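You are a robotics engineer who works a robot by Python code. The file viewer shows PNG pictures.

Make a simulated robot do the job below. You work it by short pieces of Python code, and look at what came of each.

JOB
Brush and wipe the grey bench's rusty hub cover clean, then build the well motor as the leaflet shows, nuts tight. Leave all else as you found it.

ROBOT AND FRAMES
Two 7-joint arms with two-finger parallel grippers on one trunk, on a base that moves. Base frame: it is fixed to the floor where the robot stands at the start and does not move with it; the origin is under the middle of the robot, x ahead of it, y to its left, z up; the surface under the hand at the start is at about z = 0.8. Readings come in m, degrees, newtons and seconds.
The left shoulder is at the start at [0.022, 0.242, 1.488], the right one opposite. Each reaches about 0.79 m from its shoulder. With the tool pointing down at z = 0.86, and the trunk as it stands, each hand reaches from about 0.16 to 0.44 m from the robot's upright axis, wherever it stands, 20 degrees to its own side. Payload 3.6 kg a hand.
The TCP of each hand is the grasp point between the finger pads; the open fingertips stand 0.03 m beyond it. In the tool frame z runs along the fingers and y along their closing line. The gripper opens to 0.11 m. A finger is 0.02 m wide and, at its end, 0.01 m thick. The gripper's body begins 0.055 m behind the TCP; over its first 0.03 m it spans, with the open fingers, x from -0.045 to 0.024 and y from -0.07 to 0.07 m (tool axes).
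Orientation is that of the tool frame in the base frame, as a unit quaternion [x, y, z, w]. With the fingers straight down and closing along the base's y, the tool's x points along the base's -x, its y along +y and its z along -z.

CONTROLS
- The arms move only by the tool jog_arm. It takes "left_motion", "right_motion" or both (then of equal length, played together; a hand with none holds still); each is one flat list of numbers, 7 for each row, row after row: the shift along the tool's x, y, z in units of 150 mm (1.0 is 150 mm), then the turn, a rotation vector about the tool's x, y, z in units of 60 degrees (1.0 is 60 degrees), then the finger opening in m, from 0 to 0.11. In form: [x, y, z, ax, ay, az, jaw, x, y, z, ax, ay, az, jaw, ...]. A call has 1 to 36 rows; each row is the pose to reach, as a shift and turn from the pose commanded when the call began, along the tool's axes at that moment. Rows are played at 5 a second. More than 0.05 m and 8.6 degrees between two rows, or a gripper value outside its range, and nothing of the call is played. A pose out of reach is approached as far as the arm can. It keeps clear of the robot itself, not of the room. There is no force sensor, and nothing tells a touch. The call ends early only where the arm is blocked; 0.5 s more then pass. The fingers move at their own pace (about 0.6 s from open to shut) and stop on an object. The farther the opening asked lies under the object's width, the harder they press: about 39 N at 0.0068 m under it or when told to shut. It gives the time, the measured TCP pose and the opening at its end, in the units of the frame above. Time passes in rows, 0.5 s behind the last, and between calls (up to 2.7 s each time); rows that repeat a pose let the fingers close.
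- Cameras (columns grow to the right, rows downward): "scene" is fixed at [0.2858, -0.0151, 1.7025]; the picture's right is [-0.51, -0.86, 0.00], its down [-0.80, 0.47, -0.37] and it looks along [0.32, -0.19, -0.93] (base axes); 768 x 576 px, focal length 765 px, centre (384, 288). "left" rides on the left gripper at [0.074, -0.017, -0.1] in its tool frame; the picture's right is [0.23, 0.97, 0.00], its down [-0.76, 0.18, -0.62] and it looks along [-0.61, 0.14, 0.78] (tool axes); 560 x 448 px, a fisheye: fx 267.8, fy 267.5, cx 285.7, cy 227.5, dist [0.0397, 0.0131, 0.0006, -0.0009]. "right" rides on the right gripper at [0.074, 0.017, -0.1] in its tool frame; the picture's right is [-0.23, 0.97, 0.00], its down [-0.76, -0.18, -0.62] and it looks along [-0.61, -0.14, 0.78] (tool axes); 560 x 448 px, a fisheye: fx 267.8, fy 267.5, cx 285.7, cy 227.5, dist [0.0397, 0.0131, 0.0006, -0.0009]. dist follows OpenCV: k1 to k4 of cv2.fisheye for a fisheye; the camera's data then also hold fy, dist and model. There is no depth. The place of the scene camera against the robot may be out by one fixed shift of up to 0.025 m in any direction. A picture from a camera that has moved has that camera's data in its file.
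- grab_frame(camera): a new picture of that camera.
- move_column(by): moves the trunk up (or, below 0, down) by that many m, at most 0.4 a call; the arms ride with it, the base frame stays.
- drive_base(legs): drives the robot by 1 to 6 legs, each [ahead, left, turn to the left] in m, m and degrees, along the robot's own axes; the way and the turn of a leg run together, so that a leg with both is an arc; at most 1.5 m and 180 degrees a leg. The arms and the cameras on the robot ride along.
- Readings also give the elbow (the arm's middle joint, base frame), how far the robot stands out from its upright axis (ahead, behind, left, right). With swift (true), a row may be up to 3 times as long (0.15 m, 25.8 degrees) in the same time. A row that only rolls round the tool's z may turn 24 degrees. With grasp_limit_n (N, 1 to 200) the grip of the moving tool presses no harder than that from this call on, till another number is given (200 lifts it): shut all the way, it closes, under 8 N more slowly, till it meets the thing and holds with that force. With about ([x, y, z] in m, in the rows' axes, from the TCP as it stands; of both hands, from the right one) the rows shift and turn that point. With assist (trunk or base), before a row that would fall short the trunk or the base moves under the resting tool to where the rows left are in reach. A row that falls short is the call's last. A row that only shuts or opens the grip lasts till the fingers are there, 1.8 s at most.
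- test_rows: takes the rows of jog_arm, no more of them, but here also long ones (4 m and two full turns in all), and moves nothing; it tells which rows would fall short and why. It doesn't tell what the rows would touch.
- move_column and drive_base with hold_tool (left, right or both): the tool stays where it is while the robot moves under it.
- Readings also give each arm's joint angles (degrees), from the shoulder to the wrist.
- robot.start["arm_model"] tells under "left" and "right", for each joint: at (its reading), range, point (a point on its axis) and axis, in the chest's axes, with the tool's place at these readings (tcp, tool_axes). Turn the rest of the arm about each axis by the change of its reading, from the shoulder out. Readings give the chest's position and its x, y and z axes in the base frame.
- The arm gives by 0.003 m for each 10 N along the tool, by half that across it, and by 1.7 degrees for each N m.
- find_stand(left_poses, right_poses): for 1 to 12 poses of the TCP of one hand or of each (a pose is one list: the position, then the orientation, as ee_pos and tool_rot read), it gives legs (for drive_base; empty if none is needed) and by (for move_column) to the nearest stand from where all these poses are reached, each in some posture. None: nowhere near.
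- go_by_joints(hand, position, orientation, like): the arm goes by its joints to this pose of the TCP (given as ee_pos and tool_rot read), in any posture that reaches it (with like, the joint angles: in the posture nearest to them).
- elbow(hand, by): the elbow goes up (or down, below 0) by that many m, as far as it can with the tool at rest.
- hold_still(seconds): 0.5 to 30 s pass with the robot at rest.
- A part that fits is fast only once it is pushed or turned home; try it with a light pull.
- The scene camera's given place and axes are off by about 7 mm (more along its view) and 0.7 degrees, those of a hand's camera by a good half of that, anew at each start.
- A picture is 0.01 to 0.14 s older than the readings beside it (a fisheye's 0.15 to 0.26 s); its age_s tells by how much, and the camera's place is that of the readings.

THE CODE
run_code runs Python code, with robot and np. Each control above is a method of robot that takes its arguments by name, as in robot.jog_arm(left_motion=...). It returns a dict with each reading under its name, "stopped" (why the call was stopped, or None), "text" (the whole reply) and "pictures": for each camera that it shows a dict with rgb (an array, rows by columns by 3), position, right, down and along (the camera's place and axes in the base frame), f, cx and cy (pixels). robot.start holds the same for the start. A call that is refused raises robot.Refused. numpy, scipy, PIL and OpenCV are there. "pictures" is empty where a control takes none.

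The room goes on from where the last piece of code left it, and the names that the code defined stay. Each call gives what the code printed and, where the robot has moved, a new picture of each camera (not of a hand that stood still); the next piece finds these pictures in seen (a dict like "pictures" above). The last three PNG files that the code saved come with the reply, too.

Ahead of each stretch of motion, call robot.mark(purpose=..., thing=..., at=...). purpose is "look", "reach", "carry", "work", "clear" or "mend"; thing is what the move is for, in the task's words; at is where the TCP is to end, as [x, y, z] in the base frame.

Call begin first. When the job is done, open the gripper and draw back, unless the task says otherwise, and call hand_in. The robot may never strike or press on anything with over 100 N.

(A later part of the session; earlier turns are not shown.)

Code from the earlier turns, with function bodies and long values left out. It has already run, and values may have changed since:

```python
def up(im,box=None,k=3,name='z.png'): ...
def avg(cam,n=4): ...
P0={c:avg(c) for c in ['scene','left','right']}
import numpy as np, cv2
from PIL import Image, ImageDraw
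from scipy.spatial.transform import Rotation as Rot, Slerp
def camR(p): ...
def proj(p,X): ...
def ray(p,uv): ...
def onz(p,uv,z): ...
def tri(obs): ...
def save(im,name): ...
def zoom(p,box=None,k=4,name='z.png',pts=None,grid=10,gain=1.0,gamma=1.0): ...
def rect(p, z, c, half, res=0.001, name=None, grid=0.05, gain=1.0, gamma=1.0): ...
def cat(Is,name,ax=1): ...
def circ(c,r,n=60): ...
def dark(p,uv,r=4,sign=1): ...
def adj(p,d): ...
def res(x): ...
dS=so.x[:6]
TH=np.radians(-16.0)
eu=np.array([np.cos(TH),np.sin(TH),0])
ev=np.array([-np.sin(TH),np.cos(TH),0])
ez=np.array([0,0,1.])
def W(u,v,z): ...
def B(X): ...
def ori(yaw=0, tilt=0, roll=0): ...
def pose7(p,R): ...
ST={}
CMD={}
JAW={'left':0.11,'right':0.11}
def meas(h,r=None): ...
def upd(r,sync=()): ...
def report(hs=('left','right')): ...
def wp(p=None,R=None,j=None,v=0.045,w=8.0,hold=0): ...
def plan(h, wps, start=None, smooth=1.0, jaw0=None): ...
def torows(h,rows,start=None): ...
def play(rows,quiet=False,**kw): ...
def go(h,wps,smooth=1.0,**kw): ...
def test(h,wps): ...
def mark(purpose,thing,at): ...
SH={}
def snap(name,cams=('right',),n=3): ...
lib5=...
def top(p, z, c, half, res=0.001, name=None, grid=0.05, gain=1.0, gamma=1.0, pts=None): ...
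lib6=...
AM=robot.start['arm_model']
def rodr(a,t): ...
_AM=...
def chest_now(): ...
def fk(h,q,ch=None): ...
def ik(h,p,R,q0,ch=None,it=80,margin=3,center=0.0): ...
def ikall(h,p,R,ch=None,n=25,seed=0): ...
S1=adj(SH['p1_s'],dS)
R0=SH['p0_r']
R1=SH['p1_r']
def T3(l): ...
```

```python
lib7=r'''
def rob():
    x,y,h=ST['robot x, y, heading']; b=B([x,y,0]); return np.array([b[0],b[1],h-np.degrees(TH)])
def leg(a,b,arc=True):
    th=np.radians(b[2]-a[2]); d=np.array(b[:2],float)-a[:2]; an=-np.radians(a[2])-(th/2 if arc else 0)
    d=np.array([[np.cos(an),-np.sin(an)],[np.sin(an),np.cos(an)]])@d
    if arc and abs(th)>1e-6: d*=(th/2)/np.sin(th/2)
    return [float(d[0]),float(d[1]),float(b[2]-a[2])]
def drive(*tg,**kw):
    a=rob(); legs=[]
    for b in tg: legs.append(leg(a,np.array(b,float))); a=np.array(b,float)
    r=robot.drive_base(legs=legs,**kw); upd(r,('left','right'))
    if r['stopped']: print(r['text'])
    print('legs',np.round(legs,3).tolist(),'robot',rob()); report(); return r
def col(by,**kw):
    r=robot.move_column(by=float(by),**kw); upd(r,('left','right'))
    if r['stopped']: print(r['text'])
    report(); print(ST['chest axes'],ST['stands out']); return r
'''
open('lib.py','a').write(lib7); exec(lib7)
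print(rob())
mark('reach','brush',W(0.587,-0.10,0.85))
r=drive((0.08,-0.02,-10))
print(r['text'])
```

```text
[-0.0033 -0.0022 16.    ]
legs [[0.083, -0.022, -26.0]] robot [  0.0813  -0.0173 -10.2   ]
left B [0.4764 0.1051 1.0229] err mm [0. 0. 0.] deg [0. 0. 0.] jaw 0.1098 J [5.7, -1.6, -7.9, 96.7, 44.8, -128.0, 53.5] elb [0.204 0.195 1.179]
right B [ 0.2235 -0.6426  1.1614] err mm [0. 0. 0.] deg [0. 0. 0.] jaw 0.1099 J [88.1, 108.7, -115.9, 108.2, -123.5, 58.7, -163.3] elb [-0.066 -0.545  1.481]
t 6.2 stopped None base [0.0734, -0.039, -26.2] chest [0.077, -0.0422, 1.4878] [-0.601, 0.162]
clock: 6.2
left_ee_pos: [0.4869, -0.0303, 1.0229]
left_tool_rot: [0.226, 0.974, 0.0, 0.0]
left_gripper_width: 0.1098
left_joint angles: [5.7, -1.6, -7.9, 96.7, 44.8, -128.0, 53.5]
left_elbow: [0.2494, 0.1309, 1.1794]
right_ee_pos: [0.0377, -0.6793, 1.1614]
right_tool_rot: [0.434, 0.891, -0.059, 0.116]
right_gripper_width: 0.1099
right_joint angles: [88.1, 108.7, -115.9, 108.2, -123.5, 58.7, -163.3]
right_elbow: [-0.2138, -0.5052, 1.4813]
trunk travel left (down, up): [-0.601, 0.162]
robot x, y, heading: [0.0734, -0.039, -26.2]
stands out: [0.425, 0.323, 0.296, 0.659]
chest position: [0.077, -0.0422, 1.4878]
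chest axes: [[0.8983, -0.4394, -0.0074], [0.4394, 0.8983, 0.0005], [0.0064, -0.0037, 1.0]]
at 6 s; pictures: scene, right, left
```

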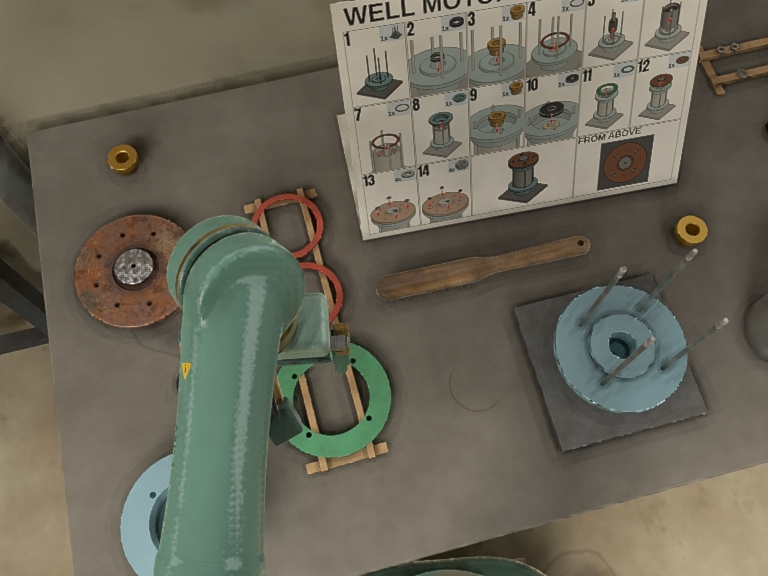

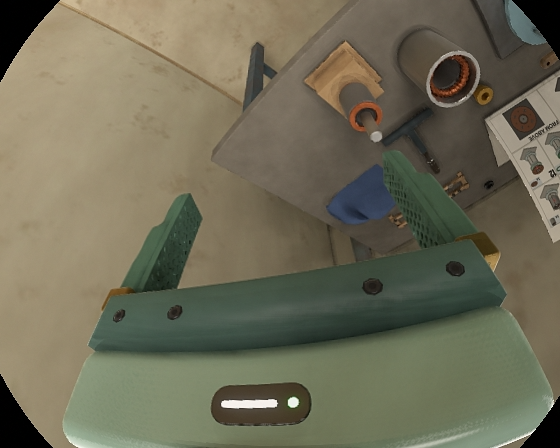

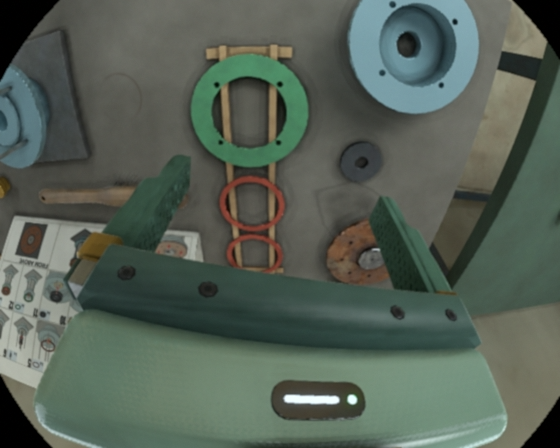

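```python
snap('p2',('right','left'))
cat([zoom(SH['p2_r'],(290,20,520,260),4,None,grid=20,gain=1.3),zoom(SH['p2_l'],(300,120,420,300),5,None,grid=20,gain=1.3)],'a.png')
test('left',[wp(W(0.587,-0.10,1.22),ori(-90))])
cp,cR=chest_now()
for bow,dx in ((0,0),(15,0.05),(30,0.1)):
    Rb=cR@Rot.from_euler('y',np.radians(bow)).as_matrix(); ch=(cp+[0,0,-0.35]+dx*cR[:,0],Rb)
    print(bow,'right',ik('right',*CMD['right'],ST['right_joint angles'],ch,center=10))
    for p in (W(0.587,-0.10,0.85),W(0.76,0.262,0.86),W(0.70,0.35,0.86)):
        q,e=ik('left',p,ori(-90),ST['left_joint angles'],ch,center=10); print('  left',q.round(),round(e,4),B(fk('left',q,ch)[2][3]))
for p in (W(0.587,-0.10,0.85),W(0.76,0.262,0.86)):
    print(robot.test_rows(left_motion=torows('left',[(p,ori(-90),0.05)]))['text'])
```

```text
10 1 every row is in reach
0 right (array([  40.2121,  130.5978,  -25.6857,  104.0134,  -96.1151,   87.8139, -169.    ]), np.float64(0.0981471584803724))
  left [  64.   -1.  -61.   59.   95. -123.   13.] 0.0 [0.4234 0.1371 1.0126]
  left [  79.   16.  -21.    8.   53. -101.  -62.] 0.0235 [0.4577 0.2386 1.1041]
  left [  58.   32.  -17.   46.   77. -127.  -46.] 0.0 [0.4133 0.3281 1.0173]
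15 right (array([  69.6306,  130.9619,  -28.3491,  108.9577, -101.2652,   96.5342, -169.    ]), np.float64(0.11596917537794993))
  left [  54.  -20.  -19.   77.   68. -161.   18.] 0.0092 [0.3731 0.0576 0.9217]
  left [  75.   25.  -20.   47.   78. -129.  -37.] 0.0 [0.4741 0.2815 1.0098]
  left [  63.   46.  -27.   68.   99. -130.  -31.] 0.0 [0.4171 0.3843 0.9998]
30 right (array([  82.7033,  144.    ,  -43.0465,  123.6834,  -96.6037,   85.986 , -169.    ]), np.float64(0.07859496989807423))
  left [  57.  -20.  -23.   92.   64. -161.   17.] 0.0339 [0.3742 0.0558 0.8812]
  left [  86.   -4.   41.   69.   20. -144.  -61.] 0.0 [0.5079 0.1458 0.9684]
  left [  87.   -5.   57.   83.    6. -143.  -85.] 0.0 [0.508  0.1499 0.9673]
left hand would fall short: row 1 (row 1: the arm is stretched; short by 0.108 m and 29.0 degrees; the last pose is in reach with the trunk moved by -0.25 m; with assist the robot looks for a place from which the rows are in reach)
left hand would fall short: row 1 (row 1: the arm is stretched; short by 0.168 m and 37.0 degrees; the last pose is in reach with the trunk moved by -0.35 m; with assist the robot looks for a place from which the rows are in reach)
at 6 s; pictures: scene, a.png
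```

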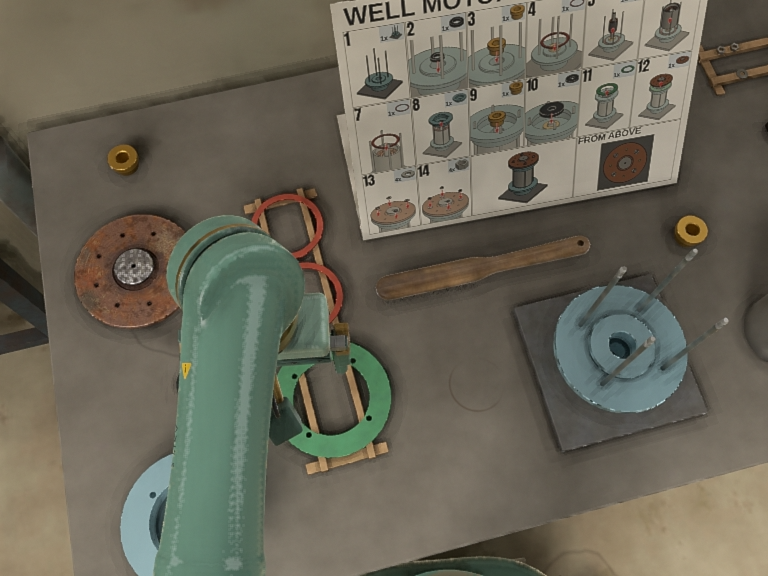

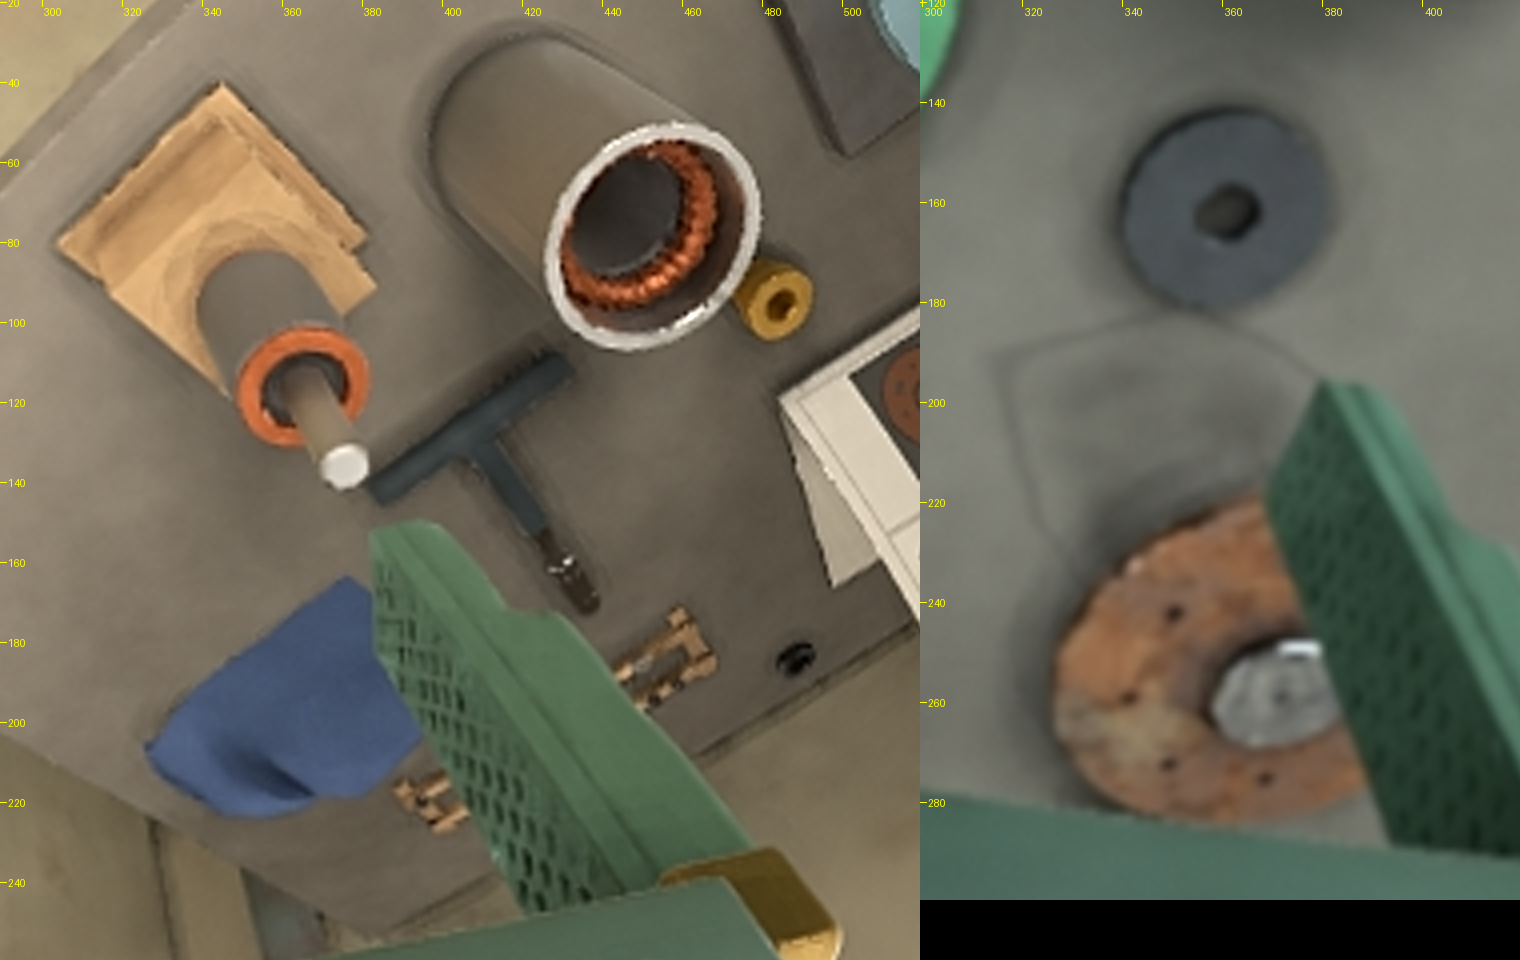

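```python
R2=SH['p2_r']; L2=SH['p2_l']
print('rotor top',T3([(R1,(152,98.5)),(R2,(375.5,136))]),'rotor body top',T3([(R1,(164,81)),(R2,(365.5,116))]))
print('stator top',T3([(R1,(285.5,66.5)),(R2,(452.5,78.5))]))
print('seal',T3([(R1,(346.5,217.5)),(R2,(488.3,184))]),'socket',T3([(R1,(283,184)),(R2,(436,170))]))
print('cover ctr',T3([(S1,dark(S1,(133,265.5),2)),(L2,dark(L2,(372,259),2))]))
for a,b in (((171,252),(341.5,259)),((173,281),(350.5,242)),((153,233),(349,272)),((122,235),(368.5,275))):
    pass
for a,b in (((173.5,252),(341.5,259)),((172.5,281),(350.5,242)),((153,233),(349,272)),((122,235),(368.5,275))):
    print('hole',T3([(S1,dark(S1,a,3)),(L2,dark(L2,b,3))]))
park=(W(0.34,-0.66,1.14),ori(-36,55))
q=ST['right_joint angles']
for dz,bow,dx in ((0,0,0),(0.1,5,0.01),(0.2,10,0.03),(0.3,15,0.05),(0.4,30,0.1)):
    Rb=cR@Rot.from_euler('y',np.radians(bow)).as_matrix(); ch=(cp+[0,0,-dz]+dx*cR[:,0],Rb)
    q,e=ik('right',*park,q,ch,center=10); print(q.round(),e,B(fk('right',q,ch)[2][3]))
test('right',[wp(*park)]);
```

```text
rotor top (array([ 0.3598, -0.6222,  0.9814]), [[0.6, -1.5], [-0.2, 1.4]]) rotor body top (array([ 0.3587, -0.6214,  0.9372]), [[0.7, -1.6], [-0.2, 1.5]])
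stator top (array([ 0.4186, -0.4929,  0.909 ]), [[0.9, -1.5], [-0.4, 1.4]])
seal (array([ 0.8627, -0.5021,  0.8159]), [[0.6, -1.6], [-0.1, 1.6]]) socket (array([ 0.681 , -0.6026,  0.8185]), [[0.7, -1.9], [-0.1, 1.9]])
cover ctr (array([0.7018, 0.2612, 0.8195]), [[0.7, -0.6], [0.6, -0.2]])
hole (array([0.7101, 0.2108, 0.813 ]), [[0.7, -0.4], [0.6, -0.1]])
hole (array([0.6712, 0.2178, 0.8139]), [[0.6, -0.5], [0.6, -0.2]])
hole (array([0.7432, 0.2323, 0.8125]), [[0.7, -0.5], [0.6, -0.2]])
hole (array([0.7518, 0.2711, 0.811 ]), [[0.7, -0.5], [0.5, -0.2]])
[ 111.  101. -144.  102. -161.   27. -115.] 0.043171612666159265 [-0.0233 -0.5598  1.4507]
[ 151.  131. -144.  117. -161.   58. -165.] 0.016857691508387573 [-0.0581 -0.4896  1.214 ]
[  88.  116.  -89.  125. -151.   46. -130.] 2.2193078182376506e-07 [-0.0672 -0.5348  1.3081]
[  65.  130.  -57.  126. -125.   37. -132.] 7.370644646134244e-08 [-0.0592 -0.4977  1.3128]
[  93.  135.  -46.  122. -101.   57. -165.] 1.1815950945769612e-07 [-0.0545 -0.4782  1.1897]
6 1 every row is in reach
at 6 s; pictures: scene
```

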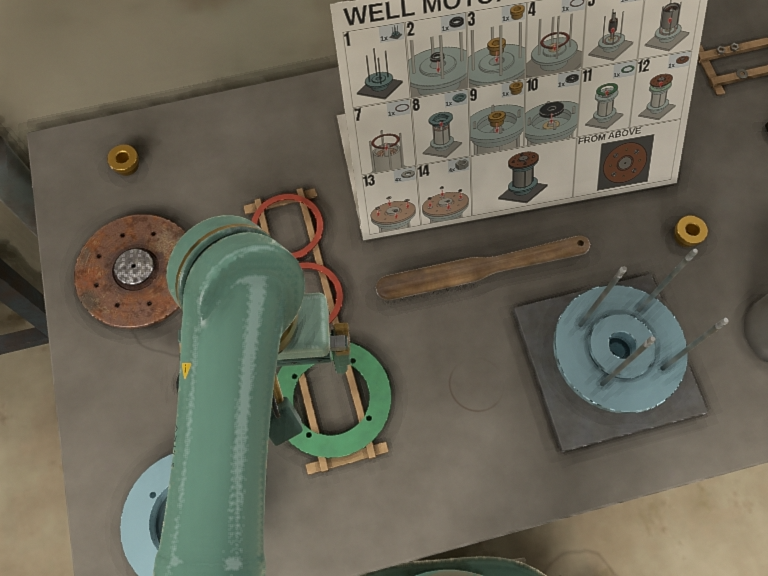

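```python
park=(W(0.33,-0.68,1.10),ori(-36,45))
mark('reach','brush',W(0.587,-0.10,0.85))
play({'left':plan('left',[wp(W(0.587,-0.10,1.27),ori(-90),0.06)]),'right':plan('right',[wp(*park,v=0.02,w=4)])})
```

```text
left B [ 0.5471 -0.0275  1.183 ] err mm [-39.9  72.5 -87. ] deg [ 0.07  0.09 27.93] jaw 0.0779 J [56.2, 14.7, -61.2, 84.4, 100.9, -129.0, 51.5] elb [0.417 0.223 1.328]
right B [ 0.3027 -0.6707  1.1159] err mm [-27.3   9.3  15.9] deg [ 4.01  5.71 -0.15] jaw 0.1099 J [90.4, 94.0, -134.9, 99.0, -165.0, 27.9, -101.9] elb [ 0.005 -0.568  1.466]
t 9.0 stopped None base [0.0733, -0.0389, -26.1] chest [0.0776, -0.0406, 1.4863] [-0.601, 0.162]
at 9 s; pictures: scene, right, left
```

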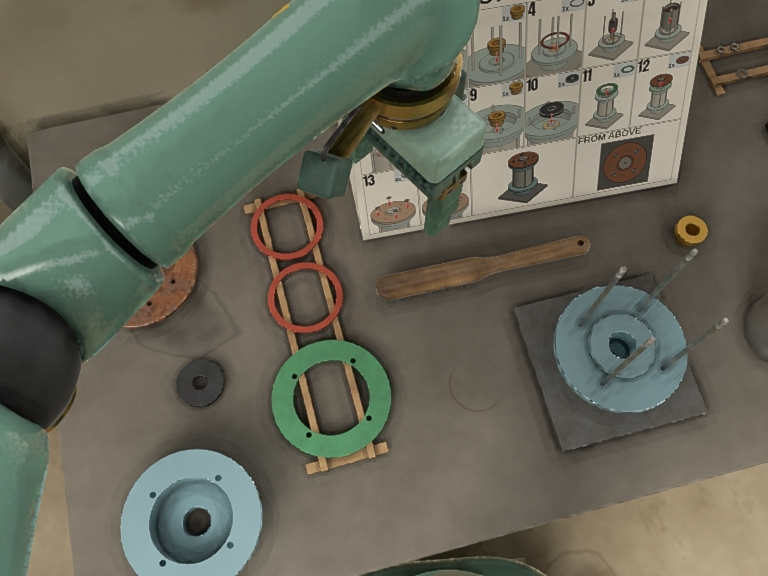

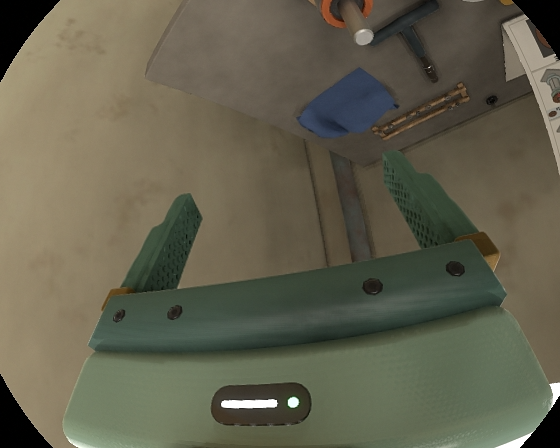

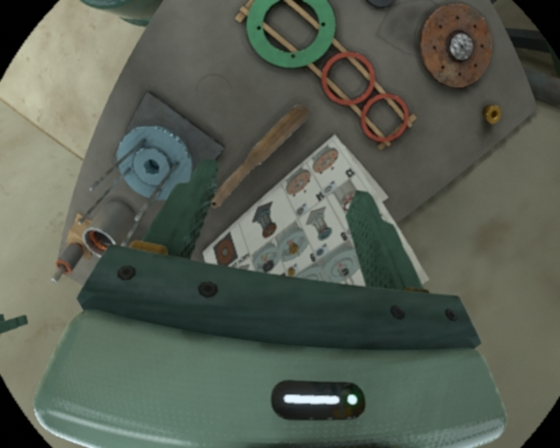

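```python
print(ST['text']); print([k for k in ST])
print(open('now.json').read()[:1500] if False else '')
snap('p3',('right','left'))
```

```text
clock: 9.0
left_ee_pos: [0.5183, -0.1772, 1.183]
left_tool_rot: [0.63, 0.777, 0.0, -0.001]
left_gripper_width: 0.0779
left_joint angles: [56.2, 14.7, -61.2, 84.4, 100.9, -129.0, 51.5]
left_elbow: [0.4629, 0.0997, 1.3277]
right_ee_pos: [0.1061, -0.7282, 1.1159]
right_tool_rot: [0.415, 0.849, -0.144, 0.292]
right_gripper_width: 0.1099
right_joint angles: [90.4, 94.0, -134.9, 99.0, -165.0, 27.9, -101.9]
right_elbow: [-0.1518, -0.5478, 1.466]
right hand out of reach, approached as far as the arm can: row 7 (row 7: joint 5 at its end (1 is at the shoulder); short by 0.006 m and 1.0 degrees)
left joints allow a turn about the tool's z of: [230.0, -120.0]
right joints allow a turn about the tool's z of: [280.0, -60.0]
trunk travel left (down, up): [-0.601, 0.162]
robot x, y, heading: [0.0733, -0.0389, -26.1]
stands out: [0.519, 0.323, 0.37, 0.675]
chest position: [0.0776, -0.0406, 1.4863]
chest axes: [[0.8985, -0.439, -0.0069], [0.439, 0.8985, 0.0002], [0.0061, -0.0032, 1.0]]
['stopped', 'text', 'clock', 'left_ee_pos', 'left_tool_rot', 'left_gripper_width', 'left_joint angles', 'left_elbow', 'right_ee_pos', 'right_tool_rot', 'right_gripper_width', 'right_joint angles', 'right_elbow', 'trunk travel left (down, up)', 'robot x, y, heading', 'stands out', 'chest position', 'chest axes', 'arm_model', "right joints allow a turn about the tool's z of", 'right hand out of reach, approached as far as the arm can', "left joints allow a turn about the tool's z of"]
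at 9 s; pictures: none, as the robot has not moved
```

```python
lib8=r'''
import re
class Short(Exception): pass
def pretest(rows,**kw):
    n=len(next(iter(rows.values()))); k=int(np.ceil(n/35))
    idx=list(range(n))[::-1][::k][::-1]
    try: r=robot.test_rows(**{h+'_motion':torows(h,[v[i] for i in idx]) for h,v in rows.items()})
    except robot.Refused as e:
        print('test refused',e); return True,''
    return 'short' not in r['text'],r['text']
def play(rows,quiet=False,check=True,**kw):
    n=max(len(v) for v in rows.values()); rows={h:v+[v[-1]]*(n-len(v)) for h,v in rows.items()}
    if check:
        ok,t=pretest(rows)
        if not ok: raise Short('%d rows: '%n+t)
    i=0
    while i<n:
        m=min(36,n-i)
        for h in rows:
            for k in range(m):
                if (CMD[h][1].inv()*rows[h][i+k][1]).magnitude()>np.radians(172): m=k;break
        r=robot.jog_arm(**{h+'_motion':torows(h,v[i:i+m]) for h,v in rows.items()},**kw); upd(r)
        sh=re.search(r'out of reach.*?row (\d+)',r['text'])
        if sh: m=int(sh.group(1))
        for h,v in rows.items(): CMD[h]=v[i+m-1][:2]; JAW[h]=v[i+m-1][2]
        i+=m
        if r['stopped'] or sh:
            print(r['text']); report(tuple(rows))
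            upd(r,[h for h in rows if r['stopped'] or (h+' hand out of reach') in r['text']])
            raise Short('stopped at row %d of %d'%(i,n))
    extra=[l for l in r['text'].split('\n') if not re.match(r'(clock|left_|right_|trunk tr|robot x|stands out|chest|left joints|right joints)',l)]
    if extra: print(extra)
    if not quiet: report(tuple(rows))
    return r
def go(h,wps,smooth=1.0,**kw): return play({h:plan(h,wps,smooth=smooth)},**kw)
'''
open('lib.py','a').write(lib8); exec(lib8)
upd({},('left','right')); JAW['left']=0.078
go('left',[wp(W(0.587,-0.10,1.27),ori(-90),0.06)]);
```

```text
left B [ 0.5894 -0.1001  1.2716] err mm [ 2.4 -0.1  1.6] deg [0.16 0.02 0.15] jaw 0.06 J [70.3, -0.8, -58.2, 62.1, 106.5, -135.4, 22.8] elb [0.433 0.136 1.396]
t 10.8 stopped None base [0.0733, -0.0388, -26.1] chest [0.0779, -0.0405, 1.4863] [-0.601, 0.162]
at 11 s; pictures: scene, left
```

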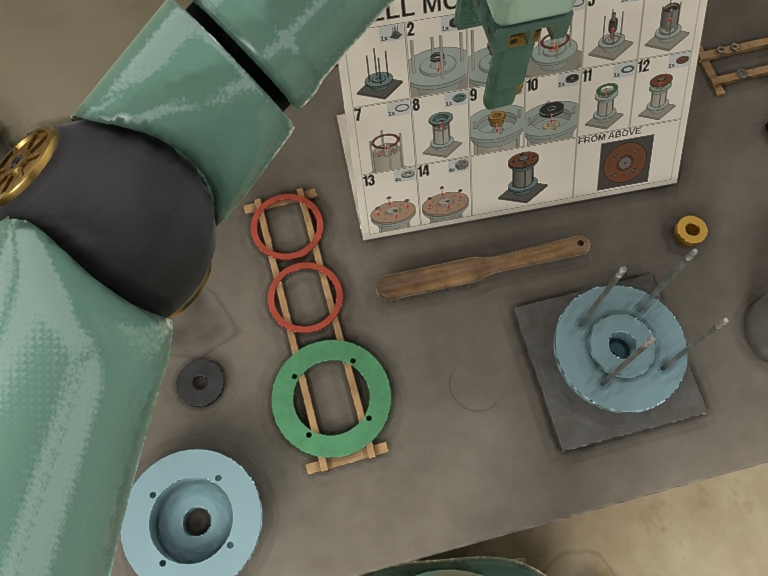

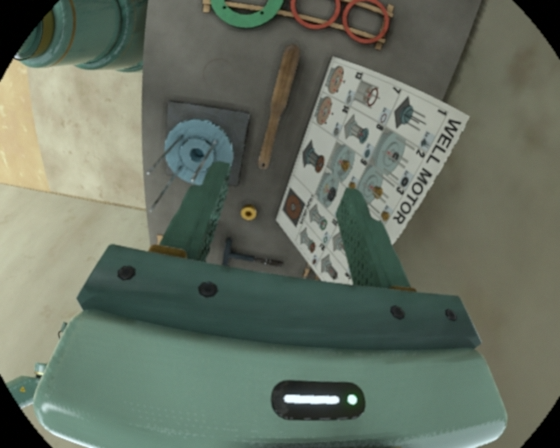

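```python
snap('p4',('left',))
r=col(-0.27,hold_tool='right'); print(r['text'])
```

```text
left B [ 0.5886 -0.0996  1.0023] err mm [0. 0. 0.] deg [0. 0. 0.] jaw 0.06 J [86.9, 8.3, -79.3, 76.9, 118.5, -119.2, 27.5] elb [0.497 0.169 1.164]
right B [ 0.3055 -0.6704  1.114 ] err mm [0. 0. 0.] deg [0. 0. 0.] jaw 0.1099 J [91.2, 118.8, -77.0, 119.2, -122.5, 73.0, -169.5] elb [-0.069 -0.527  1.234]
t 15.3 stopped None base [0.0733, -0.0389, -26.1] chest [0.1154, -0.0598, 1.2161] [-0.331, 0.432]
[[0.8917, -0.4357, -0.1228], [0.4391, 0.8985, 0.0002], [0.1102, -0.0541, 0.9924]] [0.571, 0.323, 0.326, 0.675]
clock: 15.3
left_ee_pos: [0.5383, -0.258, 1.0023]
left_tool_rot: [0.798, 0.603, 0.001, 0.0]
left_gripper_width: 0.06
left_joint angles: [86.9, 8.3, -79.3, 76.9, 118.5, -119.2, 27.5]
left_elbow: [0.5238, 0.0251, 1.1638]
right_ee_pos: [0.1089, -0.7286, 1.114]
right_tool_rot: [0.414, 0.85, -0.143, 0.293]
right_gripper_width: 0.1099
right_joint angles: [91.2, 118.8, -77.0, 119.2, -122.5, 73.0, -169.5]
right_elbow: [-0.2116, -0.4876, 1.2343]
trunk travel left (down, up): [-0.331, 0.432]
robot x, y, heading: [0.0733, -0.0389, -26.1]
stands out: [0.571, 0.323, 0.326, 0.675]
chest position: [0.1154, -0.0598, 1.2161]
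chest axes: [[0.8917, -0.4357, -0.1228], [0.4391, 0.8985, 0.0002], [0.1102, -0.0541, 0.9924]]
at 15 s; pictures: scene, left
```

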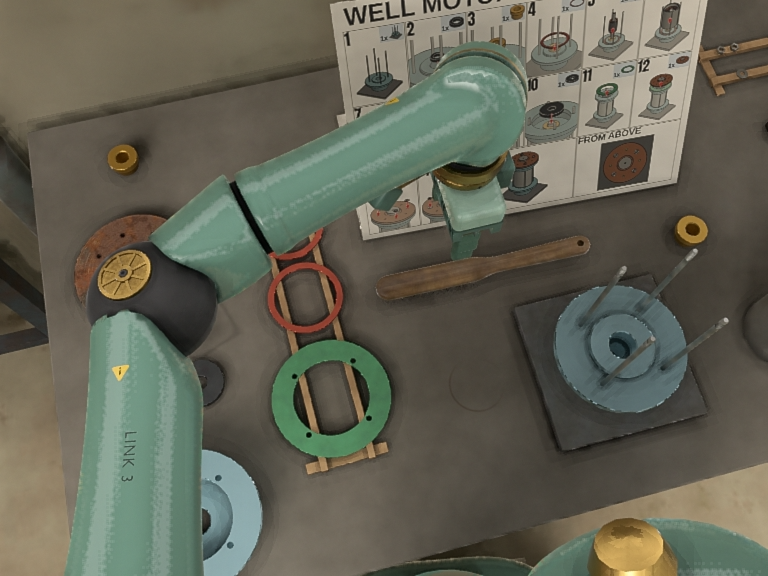

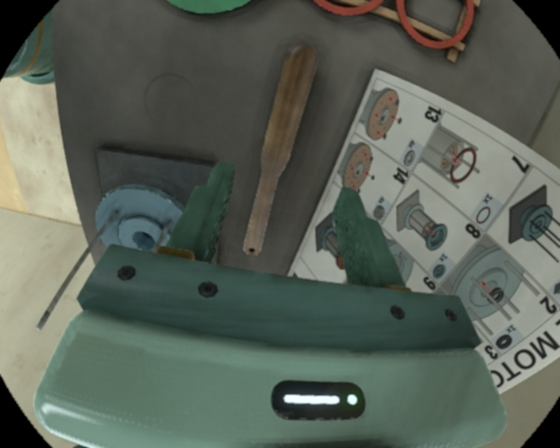

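```python
snap('p5',('left',))
L5=SH['p5_l']
print('brush hole',T3([(S1,dark(S1,(581,243),3)),(R0,dark(R0,(94.5,249),3)),(R1,dark(R1,(430,100),3)),(L5,dark(L5,(252,250),3))]))
cat([top(L5,0.832,(0.587,-0.14),(0.06,0.17),0.0003,grid=0.02,gain=1.4),top(S1,0.832,(0.587,-0.14),(0.06,0.17),0.0003,grid=0.02,gain=1.4),top(S1,0.812,(0.70,0.26),(0.09,0.17),0.0003,grid=0.02,gain=1.4)],'a.png',0)
for p,R in ((W(0.587,-0.10,0.85),ori(-90)),(W(0.76,0.262,0.86),ori(-90)),(W(0.76,0.18,0.86),ori(-90)),(W(0.76,0.33,0.86),ori(-90)),(W(0.72,0.262,0.86),ori(-90))):
    print(robot.test_rows(left_motion=torows('left',[(p,R,0.05)]))['text'])
```

```text
brush hole (array([ 0.585 , -0.2827,  0.8354]), [[1.0, 1.0], [-0.1, -0.5], [0.6, 0.4], [1.1, 0.0]])
every row is in reach
every row is in reach
every row is in reach
left hand would fall short: row 1 (row 1: the arm is stretched; short by 0.009 m and 0.0 degrees; the last pose is in reach with the trunk moved by -0.1 m; with assist the robot looks for a place from which the rows are in reach)
every row is in reach
at 15 s; pictures: scene, a.png
```

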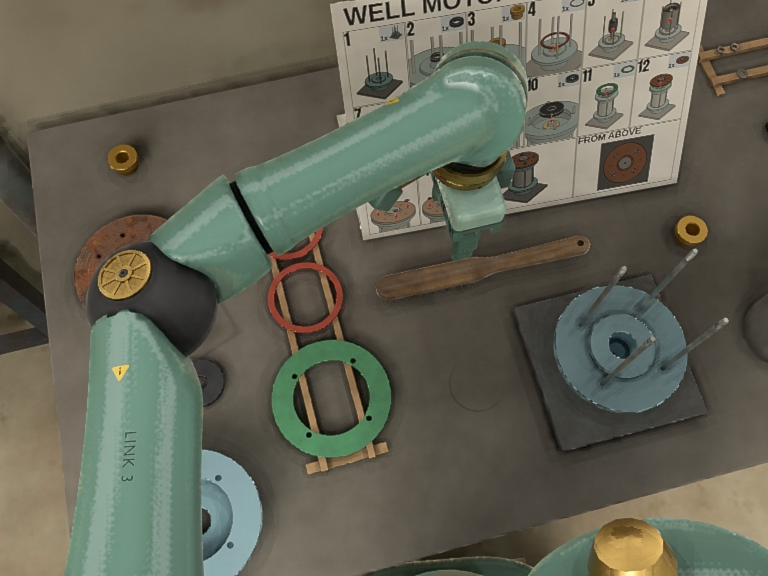

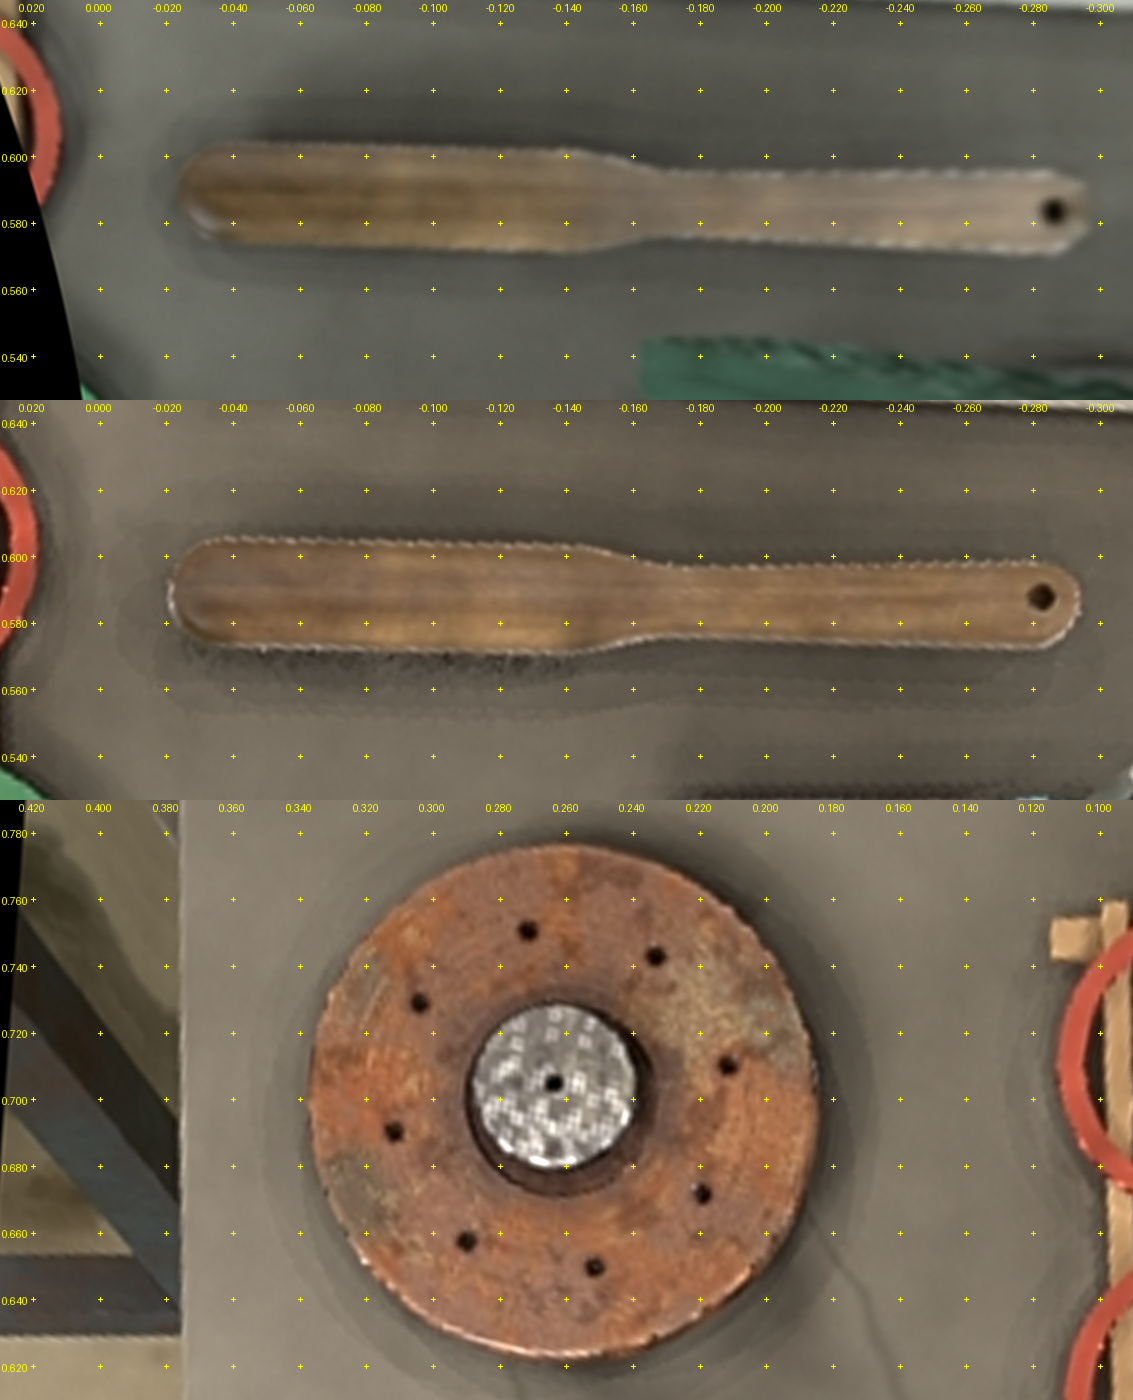

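```python
r=col(-0.06,hold_tool='right')
snap('p6',('left',))
L6=SH['p6_l']
top(L6,0.832,(0.587,-0.14),(0.06,0.17),0.0003,'a.png',grid=0.02,gain=1.4);
```

```text
left B [ 0.5872 -0.0999  0.94  ] err mm [0. 0. 0.] deg [0. 0. 0.] jaw 0.06 J [96.7, 10.6, -89.7, 82.5, 121.6, -108.6, 26.9] elb [0.52  0.18  1.137]
right B [ 0.304  -0.6706  1.1152] err mm [0. 0. 0.] deg [0. 0. 0.] jaw 0.1099 J [76.5, 125.3, -57.8, 118.0, -108.1, 70.5, -172.5] elb [-0.061 -0.511  1.229]
t 17.0 stopped None base [0.0733, -0.0388, -26.1] chest [0.1325, -0.0662, 1.1587] [-0.271, 0.492]
[[0.8846, -0.4323, -0.1748], [0.4391, 0.8985, 0.0002], [0.157, -0.0769, 0.9846]] [0.571, 0.323, 0.329, 0.674]
at 17 s; pictures: scene, left, a.png
```

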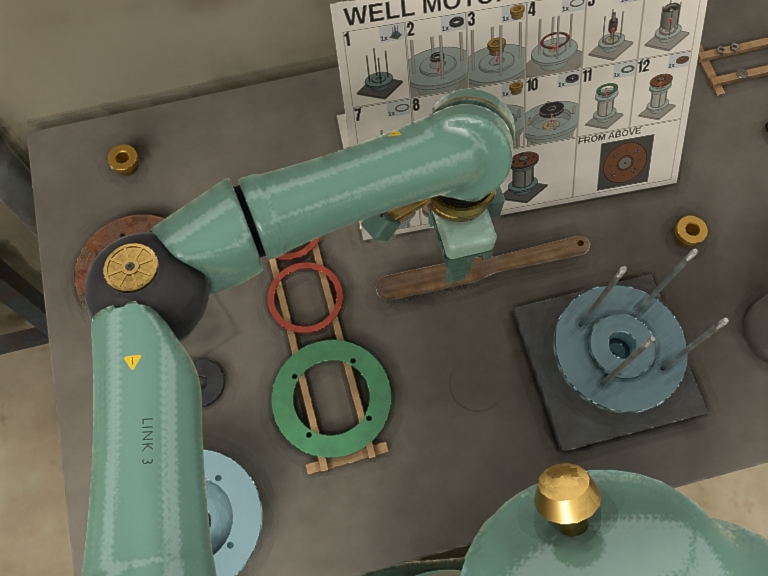

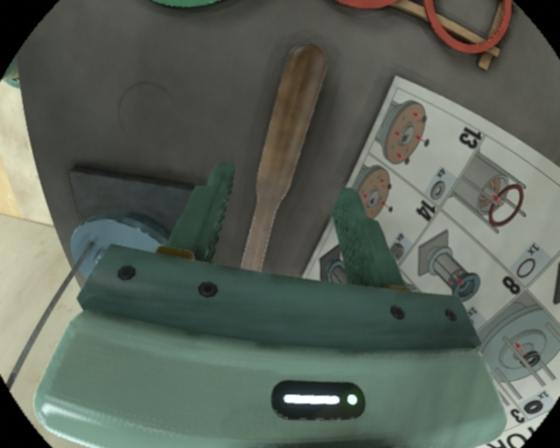

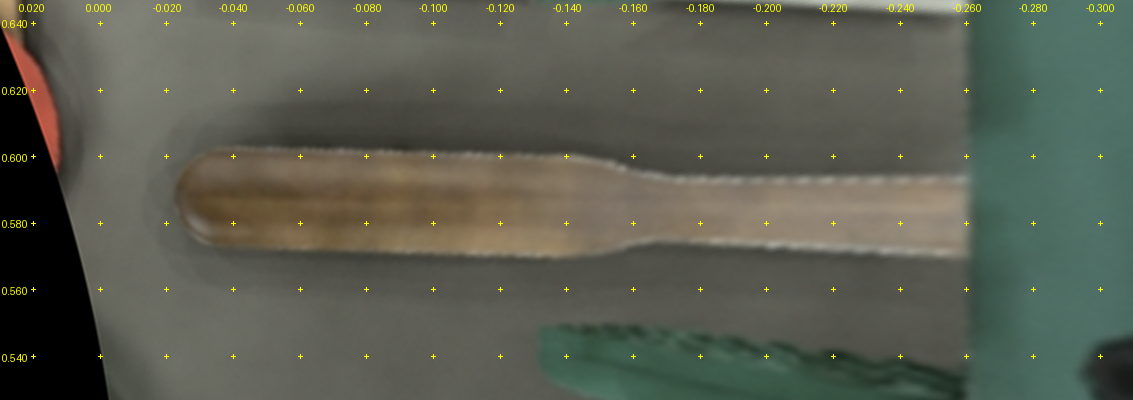

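```python
gB=W(0.586,-0.095,0.848); RB=ori(-91)
mark('reach','brush',gB)
go('left',[wp(gB,RB,0.055,v=0.03,hold=1),wp(j=0.0,hold=1)],grasp_limit_n=200)
snap('p7',('left',))
mark('carry','brush',W(0.65,0.26,0.90))
go('left',[wp(gB+[0,0,0.05],v=0.03),wp(W(0.63,0.13,0.905)),wp(W(0.655,0.255,0.89),ori(-90))])
snap('p8',('left','scene'))
```

```text
left B [ 0.5867 -0.0958  0.8488] err mm [ 0.7 -0.8  0.8] deg [-0.16 -0.02  0.07] jaw 0.0293 J [85.8, 10.4, -91.4, 79.5, 107.9, -100.6, 20.2] elb [0.509 0.184 1.078]
t 19.0 stopped None base [0.0733, -0.0389, -26.1] chest [0.1325, -0.0663, 1.1586] [-0.271, 0.492]
left B [0.6563 0.2549 0.8904] err mm [ 1.3 -0.1  0.4] deg [ 0.07  0.09 -0.01] jaw 0.0293 J [84.6, 59.7, -81.9, 92.3, 113.9, -102.7, -15.5] elb [0.423 0.424 1.111]
t 21.7 stopped None base [0.0733, -0.0389, -26.1] chest [0.1329, -0.0661, 1.1586] [-0.271, 0.492]
at 22 s; pictures: scene, left
```

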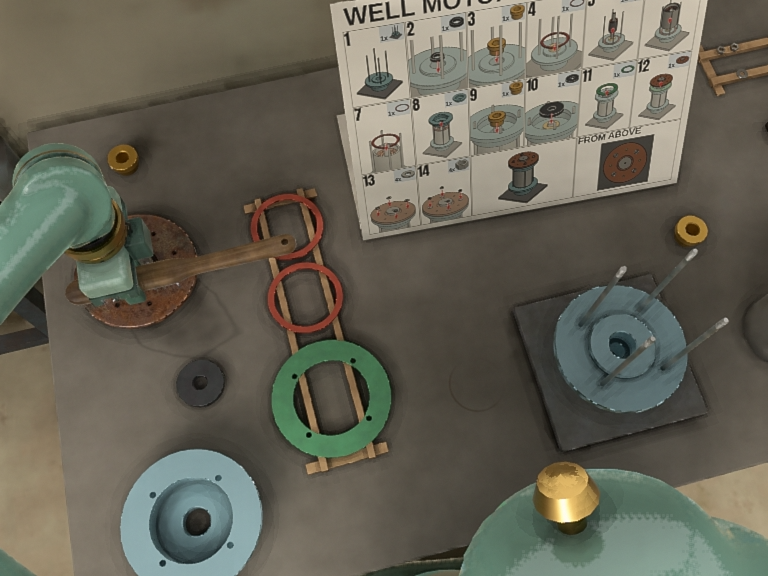

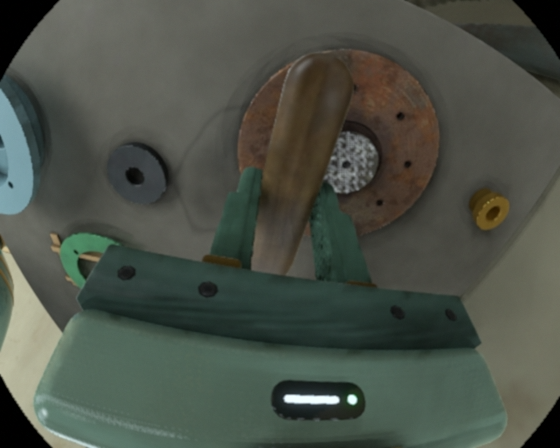

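```python
L8=SH['p8_l']
for a,b in (((122,235),(408,164)),((153,233),(380,202)),((98,256),(401,116)),((133,265.5),(346,164))):
    print('hole',T3([(S1,dark(S1,a,3)),(L8,dark(L8,b,3))]))
CC=np.array([0.700,0.261]); R90=ori(-90)
def bp(du,dv,z): return W(CC[0]+du,CC[1]+dv-0.01,z)
zb=0.857
mark('work','brush the hub cover',bp(-0.06,0.04,zb))
path=[wp(bp(-0.045,0.0,0.866),v=0.03),wp(bp(-0.045,0.02,zb),v=0.02)]
for du in (-0.045,-0.045,-0.055,-0.064):
    path+=[wp(bp(du,0.045,zb),v=0.03),wp(bp(du,-0.045,zb),v=0.03)]
go('left',path,smooth=0.7)
snap('p9',('left','scene'))
zoom(SH['p9_l'],(200,20,480,290),4,'a.png',grid=0,gain=1.3);
```

```text
hole (array([0.748 , 0.2709, 0.8142]), [[0.4, 1.0], [1.6, 0.6]])
hole (array([0.74  , 0.2327, 0.8149]), [[0.3, 1.0], [1.4, 0.7]])
hole (array([0.7251, 0.3032, 0.8161]), [[0.2, 1.3], [2.0, 1.1]])
hole (array([0.6969, 0.261 , 0.8251]), [[0.0, 1.1], [1.6, 1.1]])
left B [0.6376 0.2086 0.8636] err mm [1.6 2.6 6.6] deg [ 1.01 -0.76  0.15] jaw 0.0293 J [81.9, 55.6, -84.1, 96.8, 108.1, -99.3, -7.7] elb [0.437 0.41  1.094]
t 27.1 stopped None base [0.0733, -0.0388, -26.1] chest [0.1296, -0.0662, 1.1597] [-0.271, 0.492]
at 27 s; pictures: scene, left, a.png
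```

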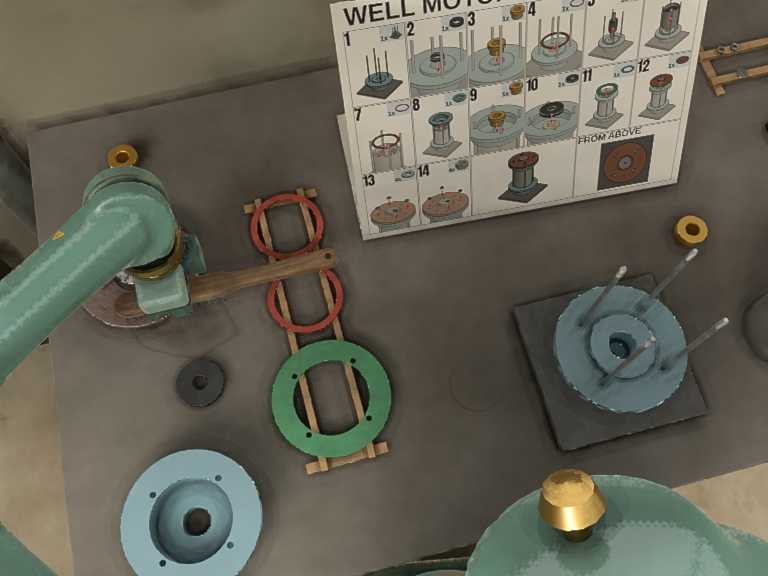

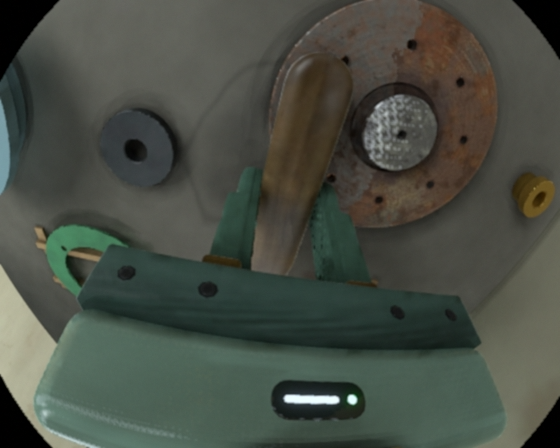

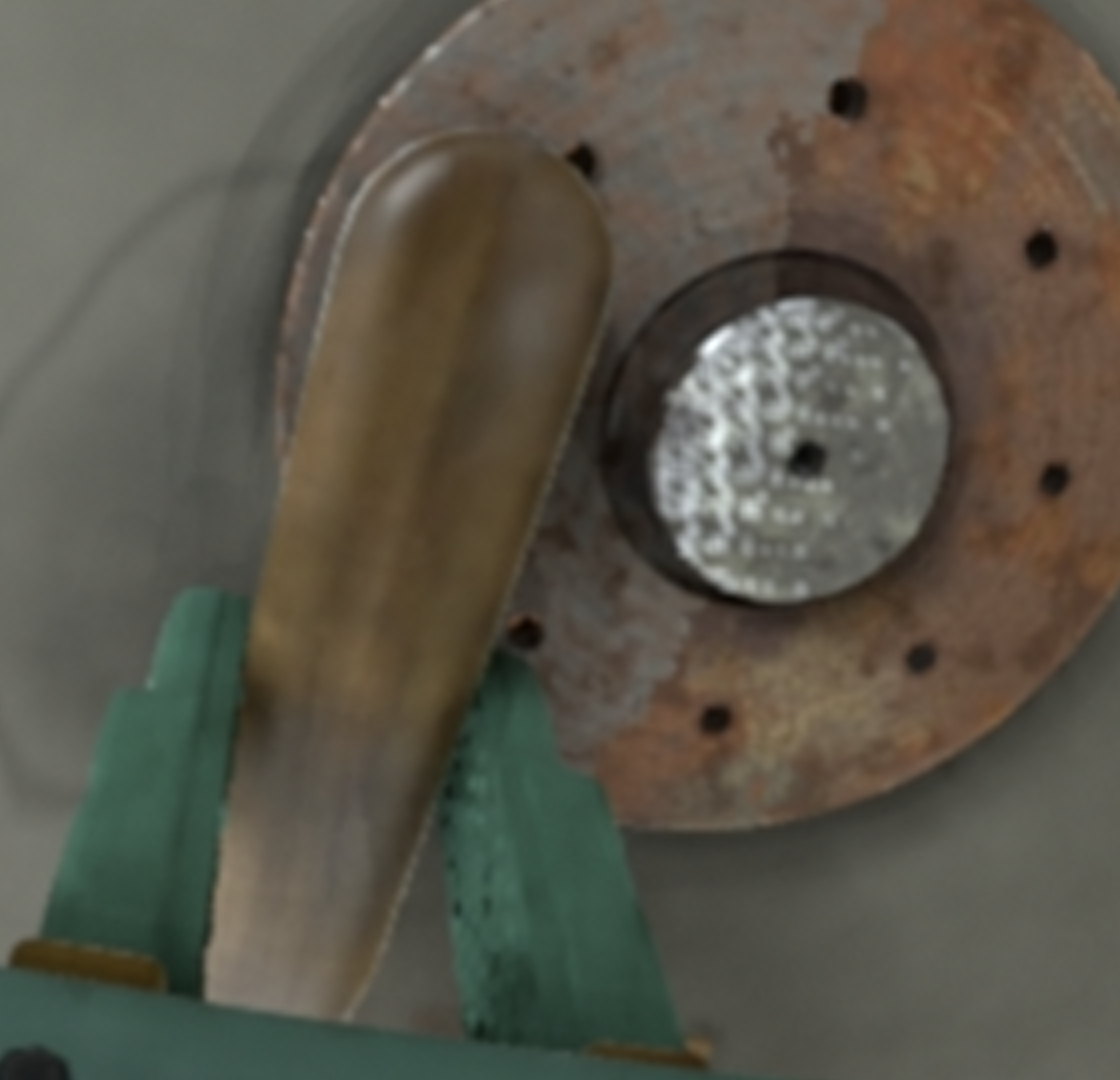

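```python
cat([top(SH['p9_l'],0.815,CC,0.09,0.0003,grid=0.02,gain=1.3),top(SH['p8_l'],0.815,CC,0.09,0.0003,grid=0.02,gain=1.3)],'a.png');
```

```text
at 27 s; pictures: a.png
```

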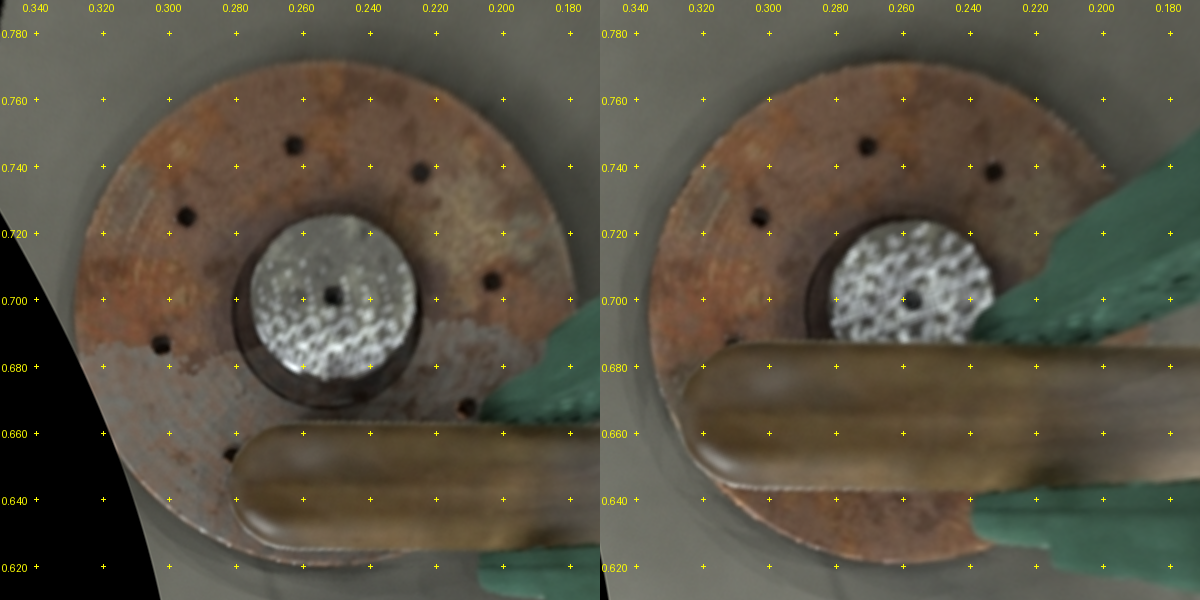

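```python
CC=np.array([0.697,0.253])
def tp(phi,r,s,z):
    a=np.radians(phi); n=np.array([np.cos(a),np.sin(a)]); t=np.array([np.sin(a),-np.cos(a)])   # t: handle direction
    c=CC+r*n+(s+0.01)*t
    return W(c[0],c[1],z),ori(phi-90)
zb=0.8595
path=[wp(CMD['left'][0]+[0,0,0.03],v=0.03),wp(*tp(-60,0.048,0.0,0.885)),wp(*tp(-60,0.047,0.0,0.868),v=0.03),wp(*tp(-60,0.047,0.02,zb),v=0.02)]
for r_ in (0.047,0.047,0.060):
    path+=[wp(*tp(-60,r_,-0.04,zb),v=0.03),wp(*tp(-60,r_,0.04,zb),v=0.03)]
path+=[wp(*tp(-30,0.052,-0.02,zb),v=0.03),wp(*tp(0,0.052,0.03,zb),v=0.03),wp(*tp(30,0.052,-0.02,zb),v=0.03),wp(*tp(60,0.050,0.035,zb),v=0.03)]
for r_ in (0.047,0.047,0.060):
    path+=[wp(*tp(60,r_,-0.04,zb),v=0.03),wp(*tp(60,r_,0.035,zb),v=0.03)]
path+=[wp(*tp(60,0.06,0.02,0.89),v=0.03),wp(W(0.66,0.17,0.93),ori(-70))]
rows=plan('left',path,smooth=0.7); print(len(rows)); print(pretest({'left':rows}))
hd=np.array([B(p+R.apply([-0.2,0,0])) for p,R,j in rows]); print(hd.max(0),hd.min(0))
```

```text
63
(True, 'every row is in reach')
[0.933  0.2167 0.93  ] [ 0.5123 -0.0179  0.8595]
at 27 s; pictures: scene
```

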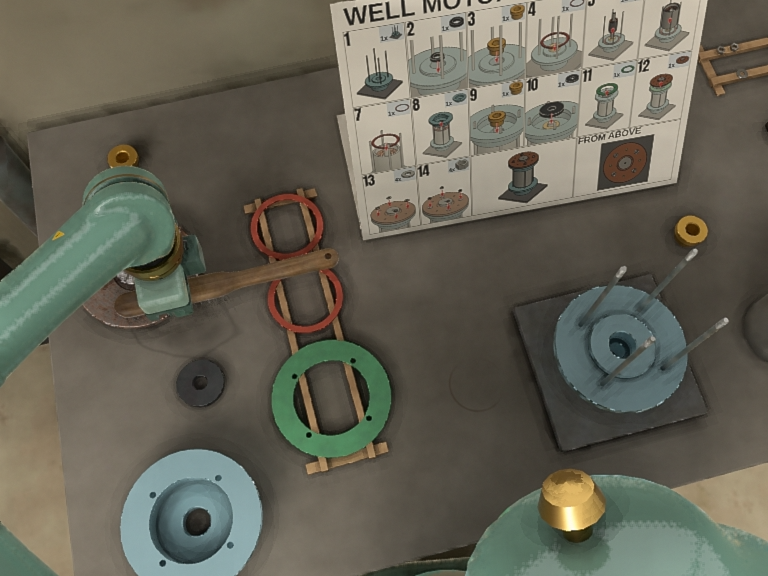

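```python
path[-1]=wp(W(0.62,0.16,0.93),ori(-90))
rows=plan('left',path,smooth=0.7)
hd=np.array([B(p+R.apply([-0.2,0,0])) for p,R,j in rows]); print(hd[-8:])
mark('work','brush the hub cover',tp(60,0.06,0.035,zb)[0])
play({'left':rows})
snap('p10',('left','scene'))
cat([top(SH['p10_l'],0.815,CC,0.1,0.0003,grid=0.02,gain=1.3),top(adj(SH['p10_s'],dS),0.815,CC,0.1,0.0003,grid=0.02,gain=1.3)],'a.png');
```

```text
[[ 0.8977  0.155   0.8946]
 [ 0.8617  0.1166  0.8999]
 [ 0.8231  0.081   0.9052]
 [ 0.782   0.0485  0.9106]
 [ 0.7391  0.0193  0.9159]
 [ 0.6948 -0.0062  0.9212]
 [ 0.6496 -0.0279  0.9265]
 [ 0.62   -0.04    0.93  ]]
left B [0.621  0.1606 0.9309] err mm [1.  0.6 0.9] deg [-0.02  0.16  0.06] jaw 0.0293 J [89.7, 52.7, -82.2, 103.5, 119.9, -110.9, 6.4] elb [0.452 0.399 1.118]
t 40.9 stopped None base [0.0733, -0.0389, -26.1] chest [0.1313, -0.0679, 1.1572] [-0.271, 0.492]
at 41 s; pictures: scene, left, a.png
```

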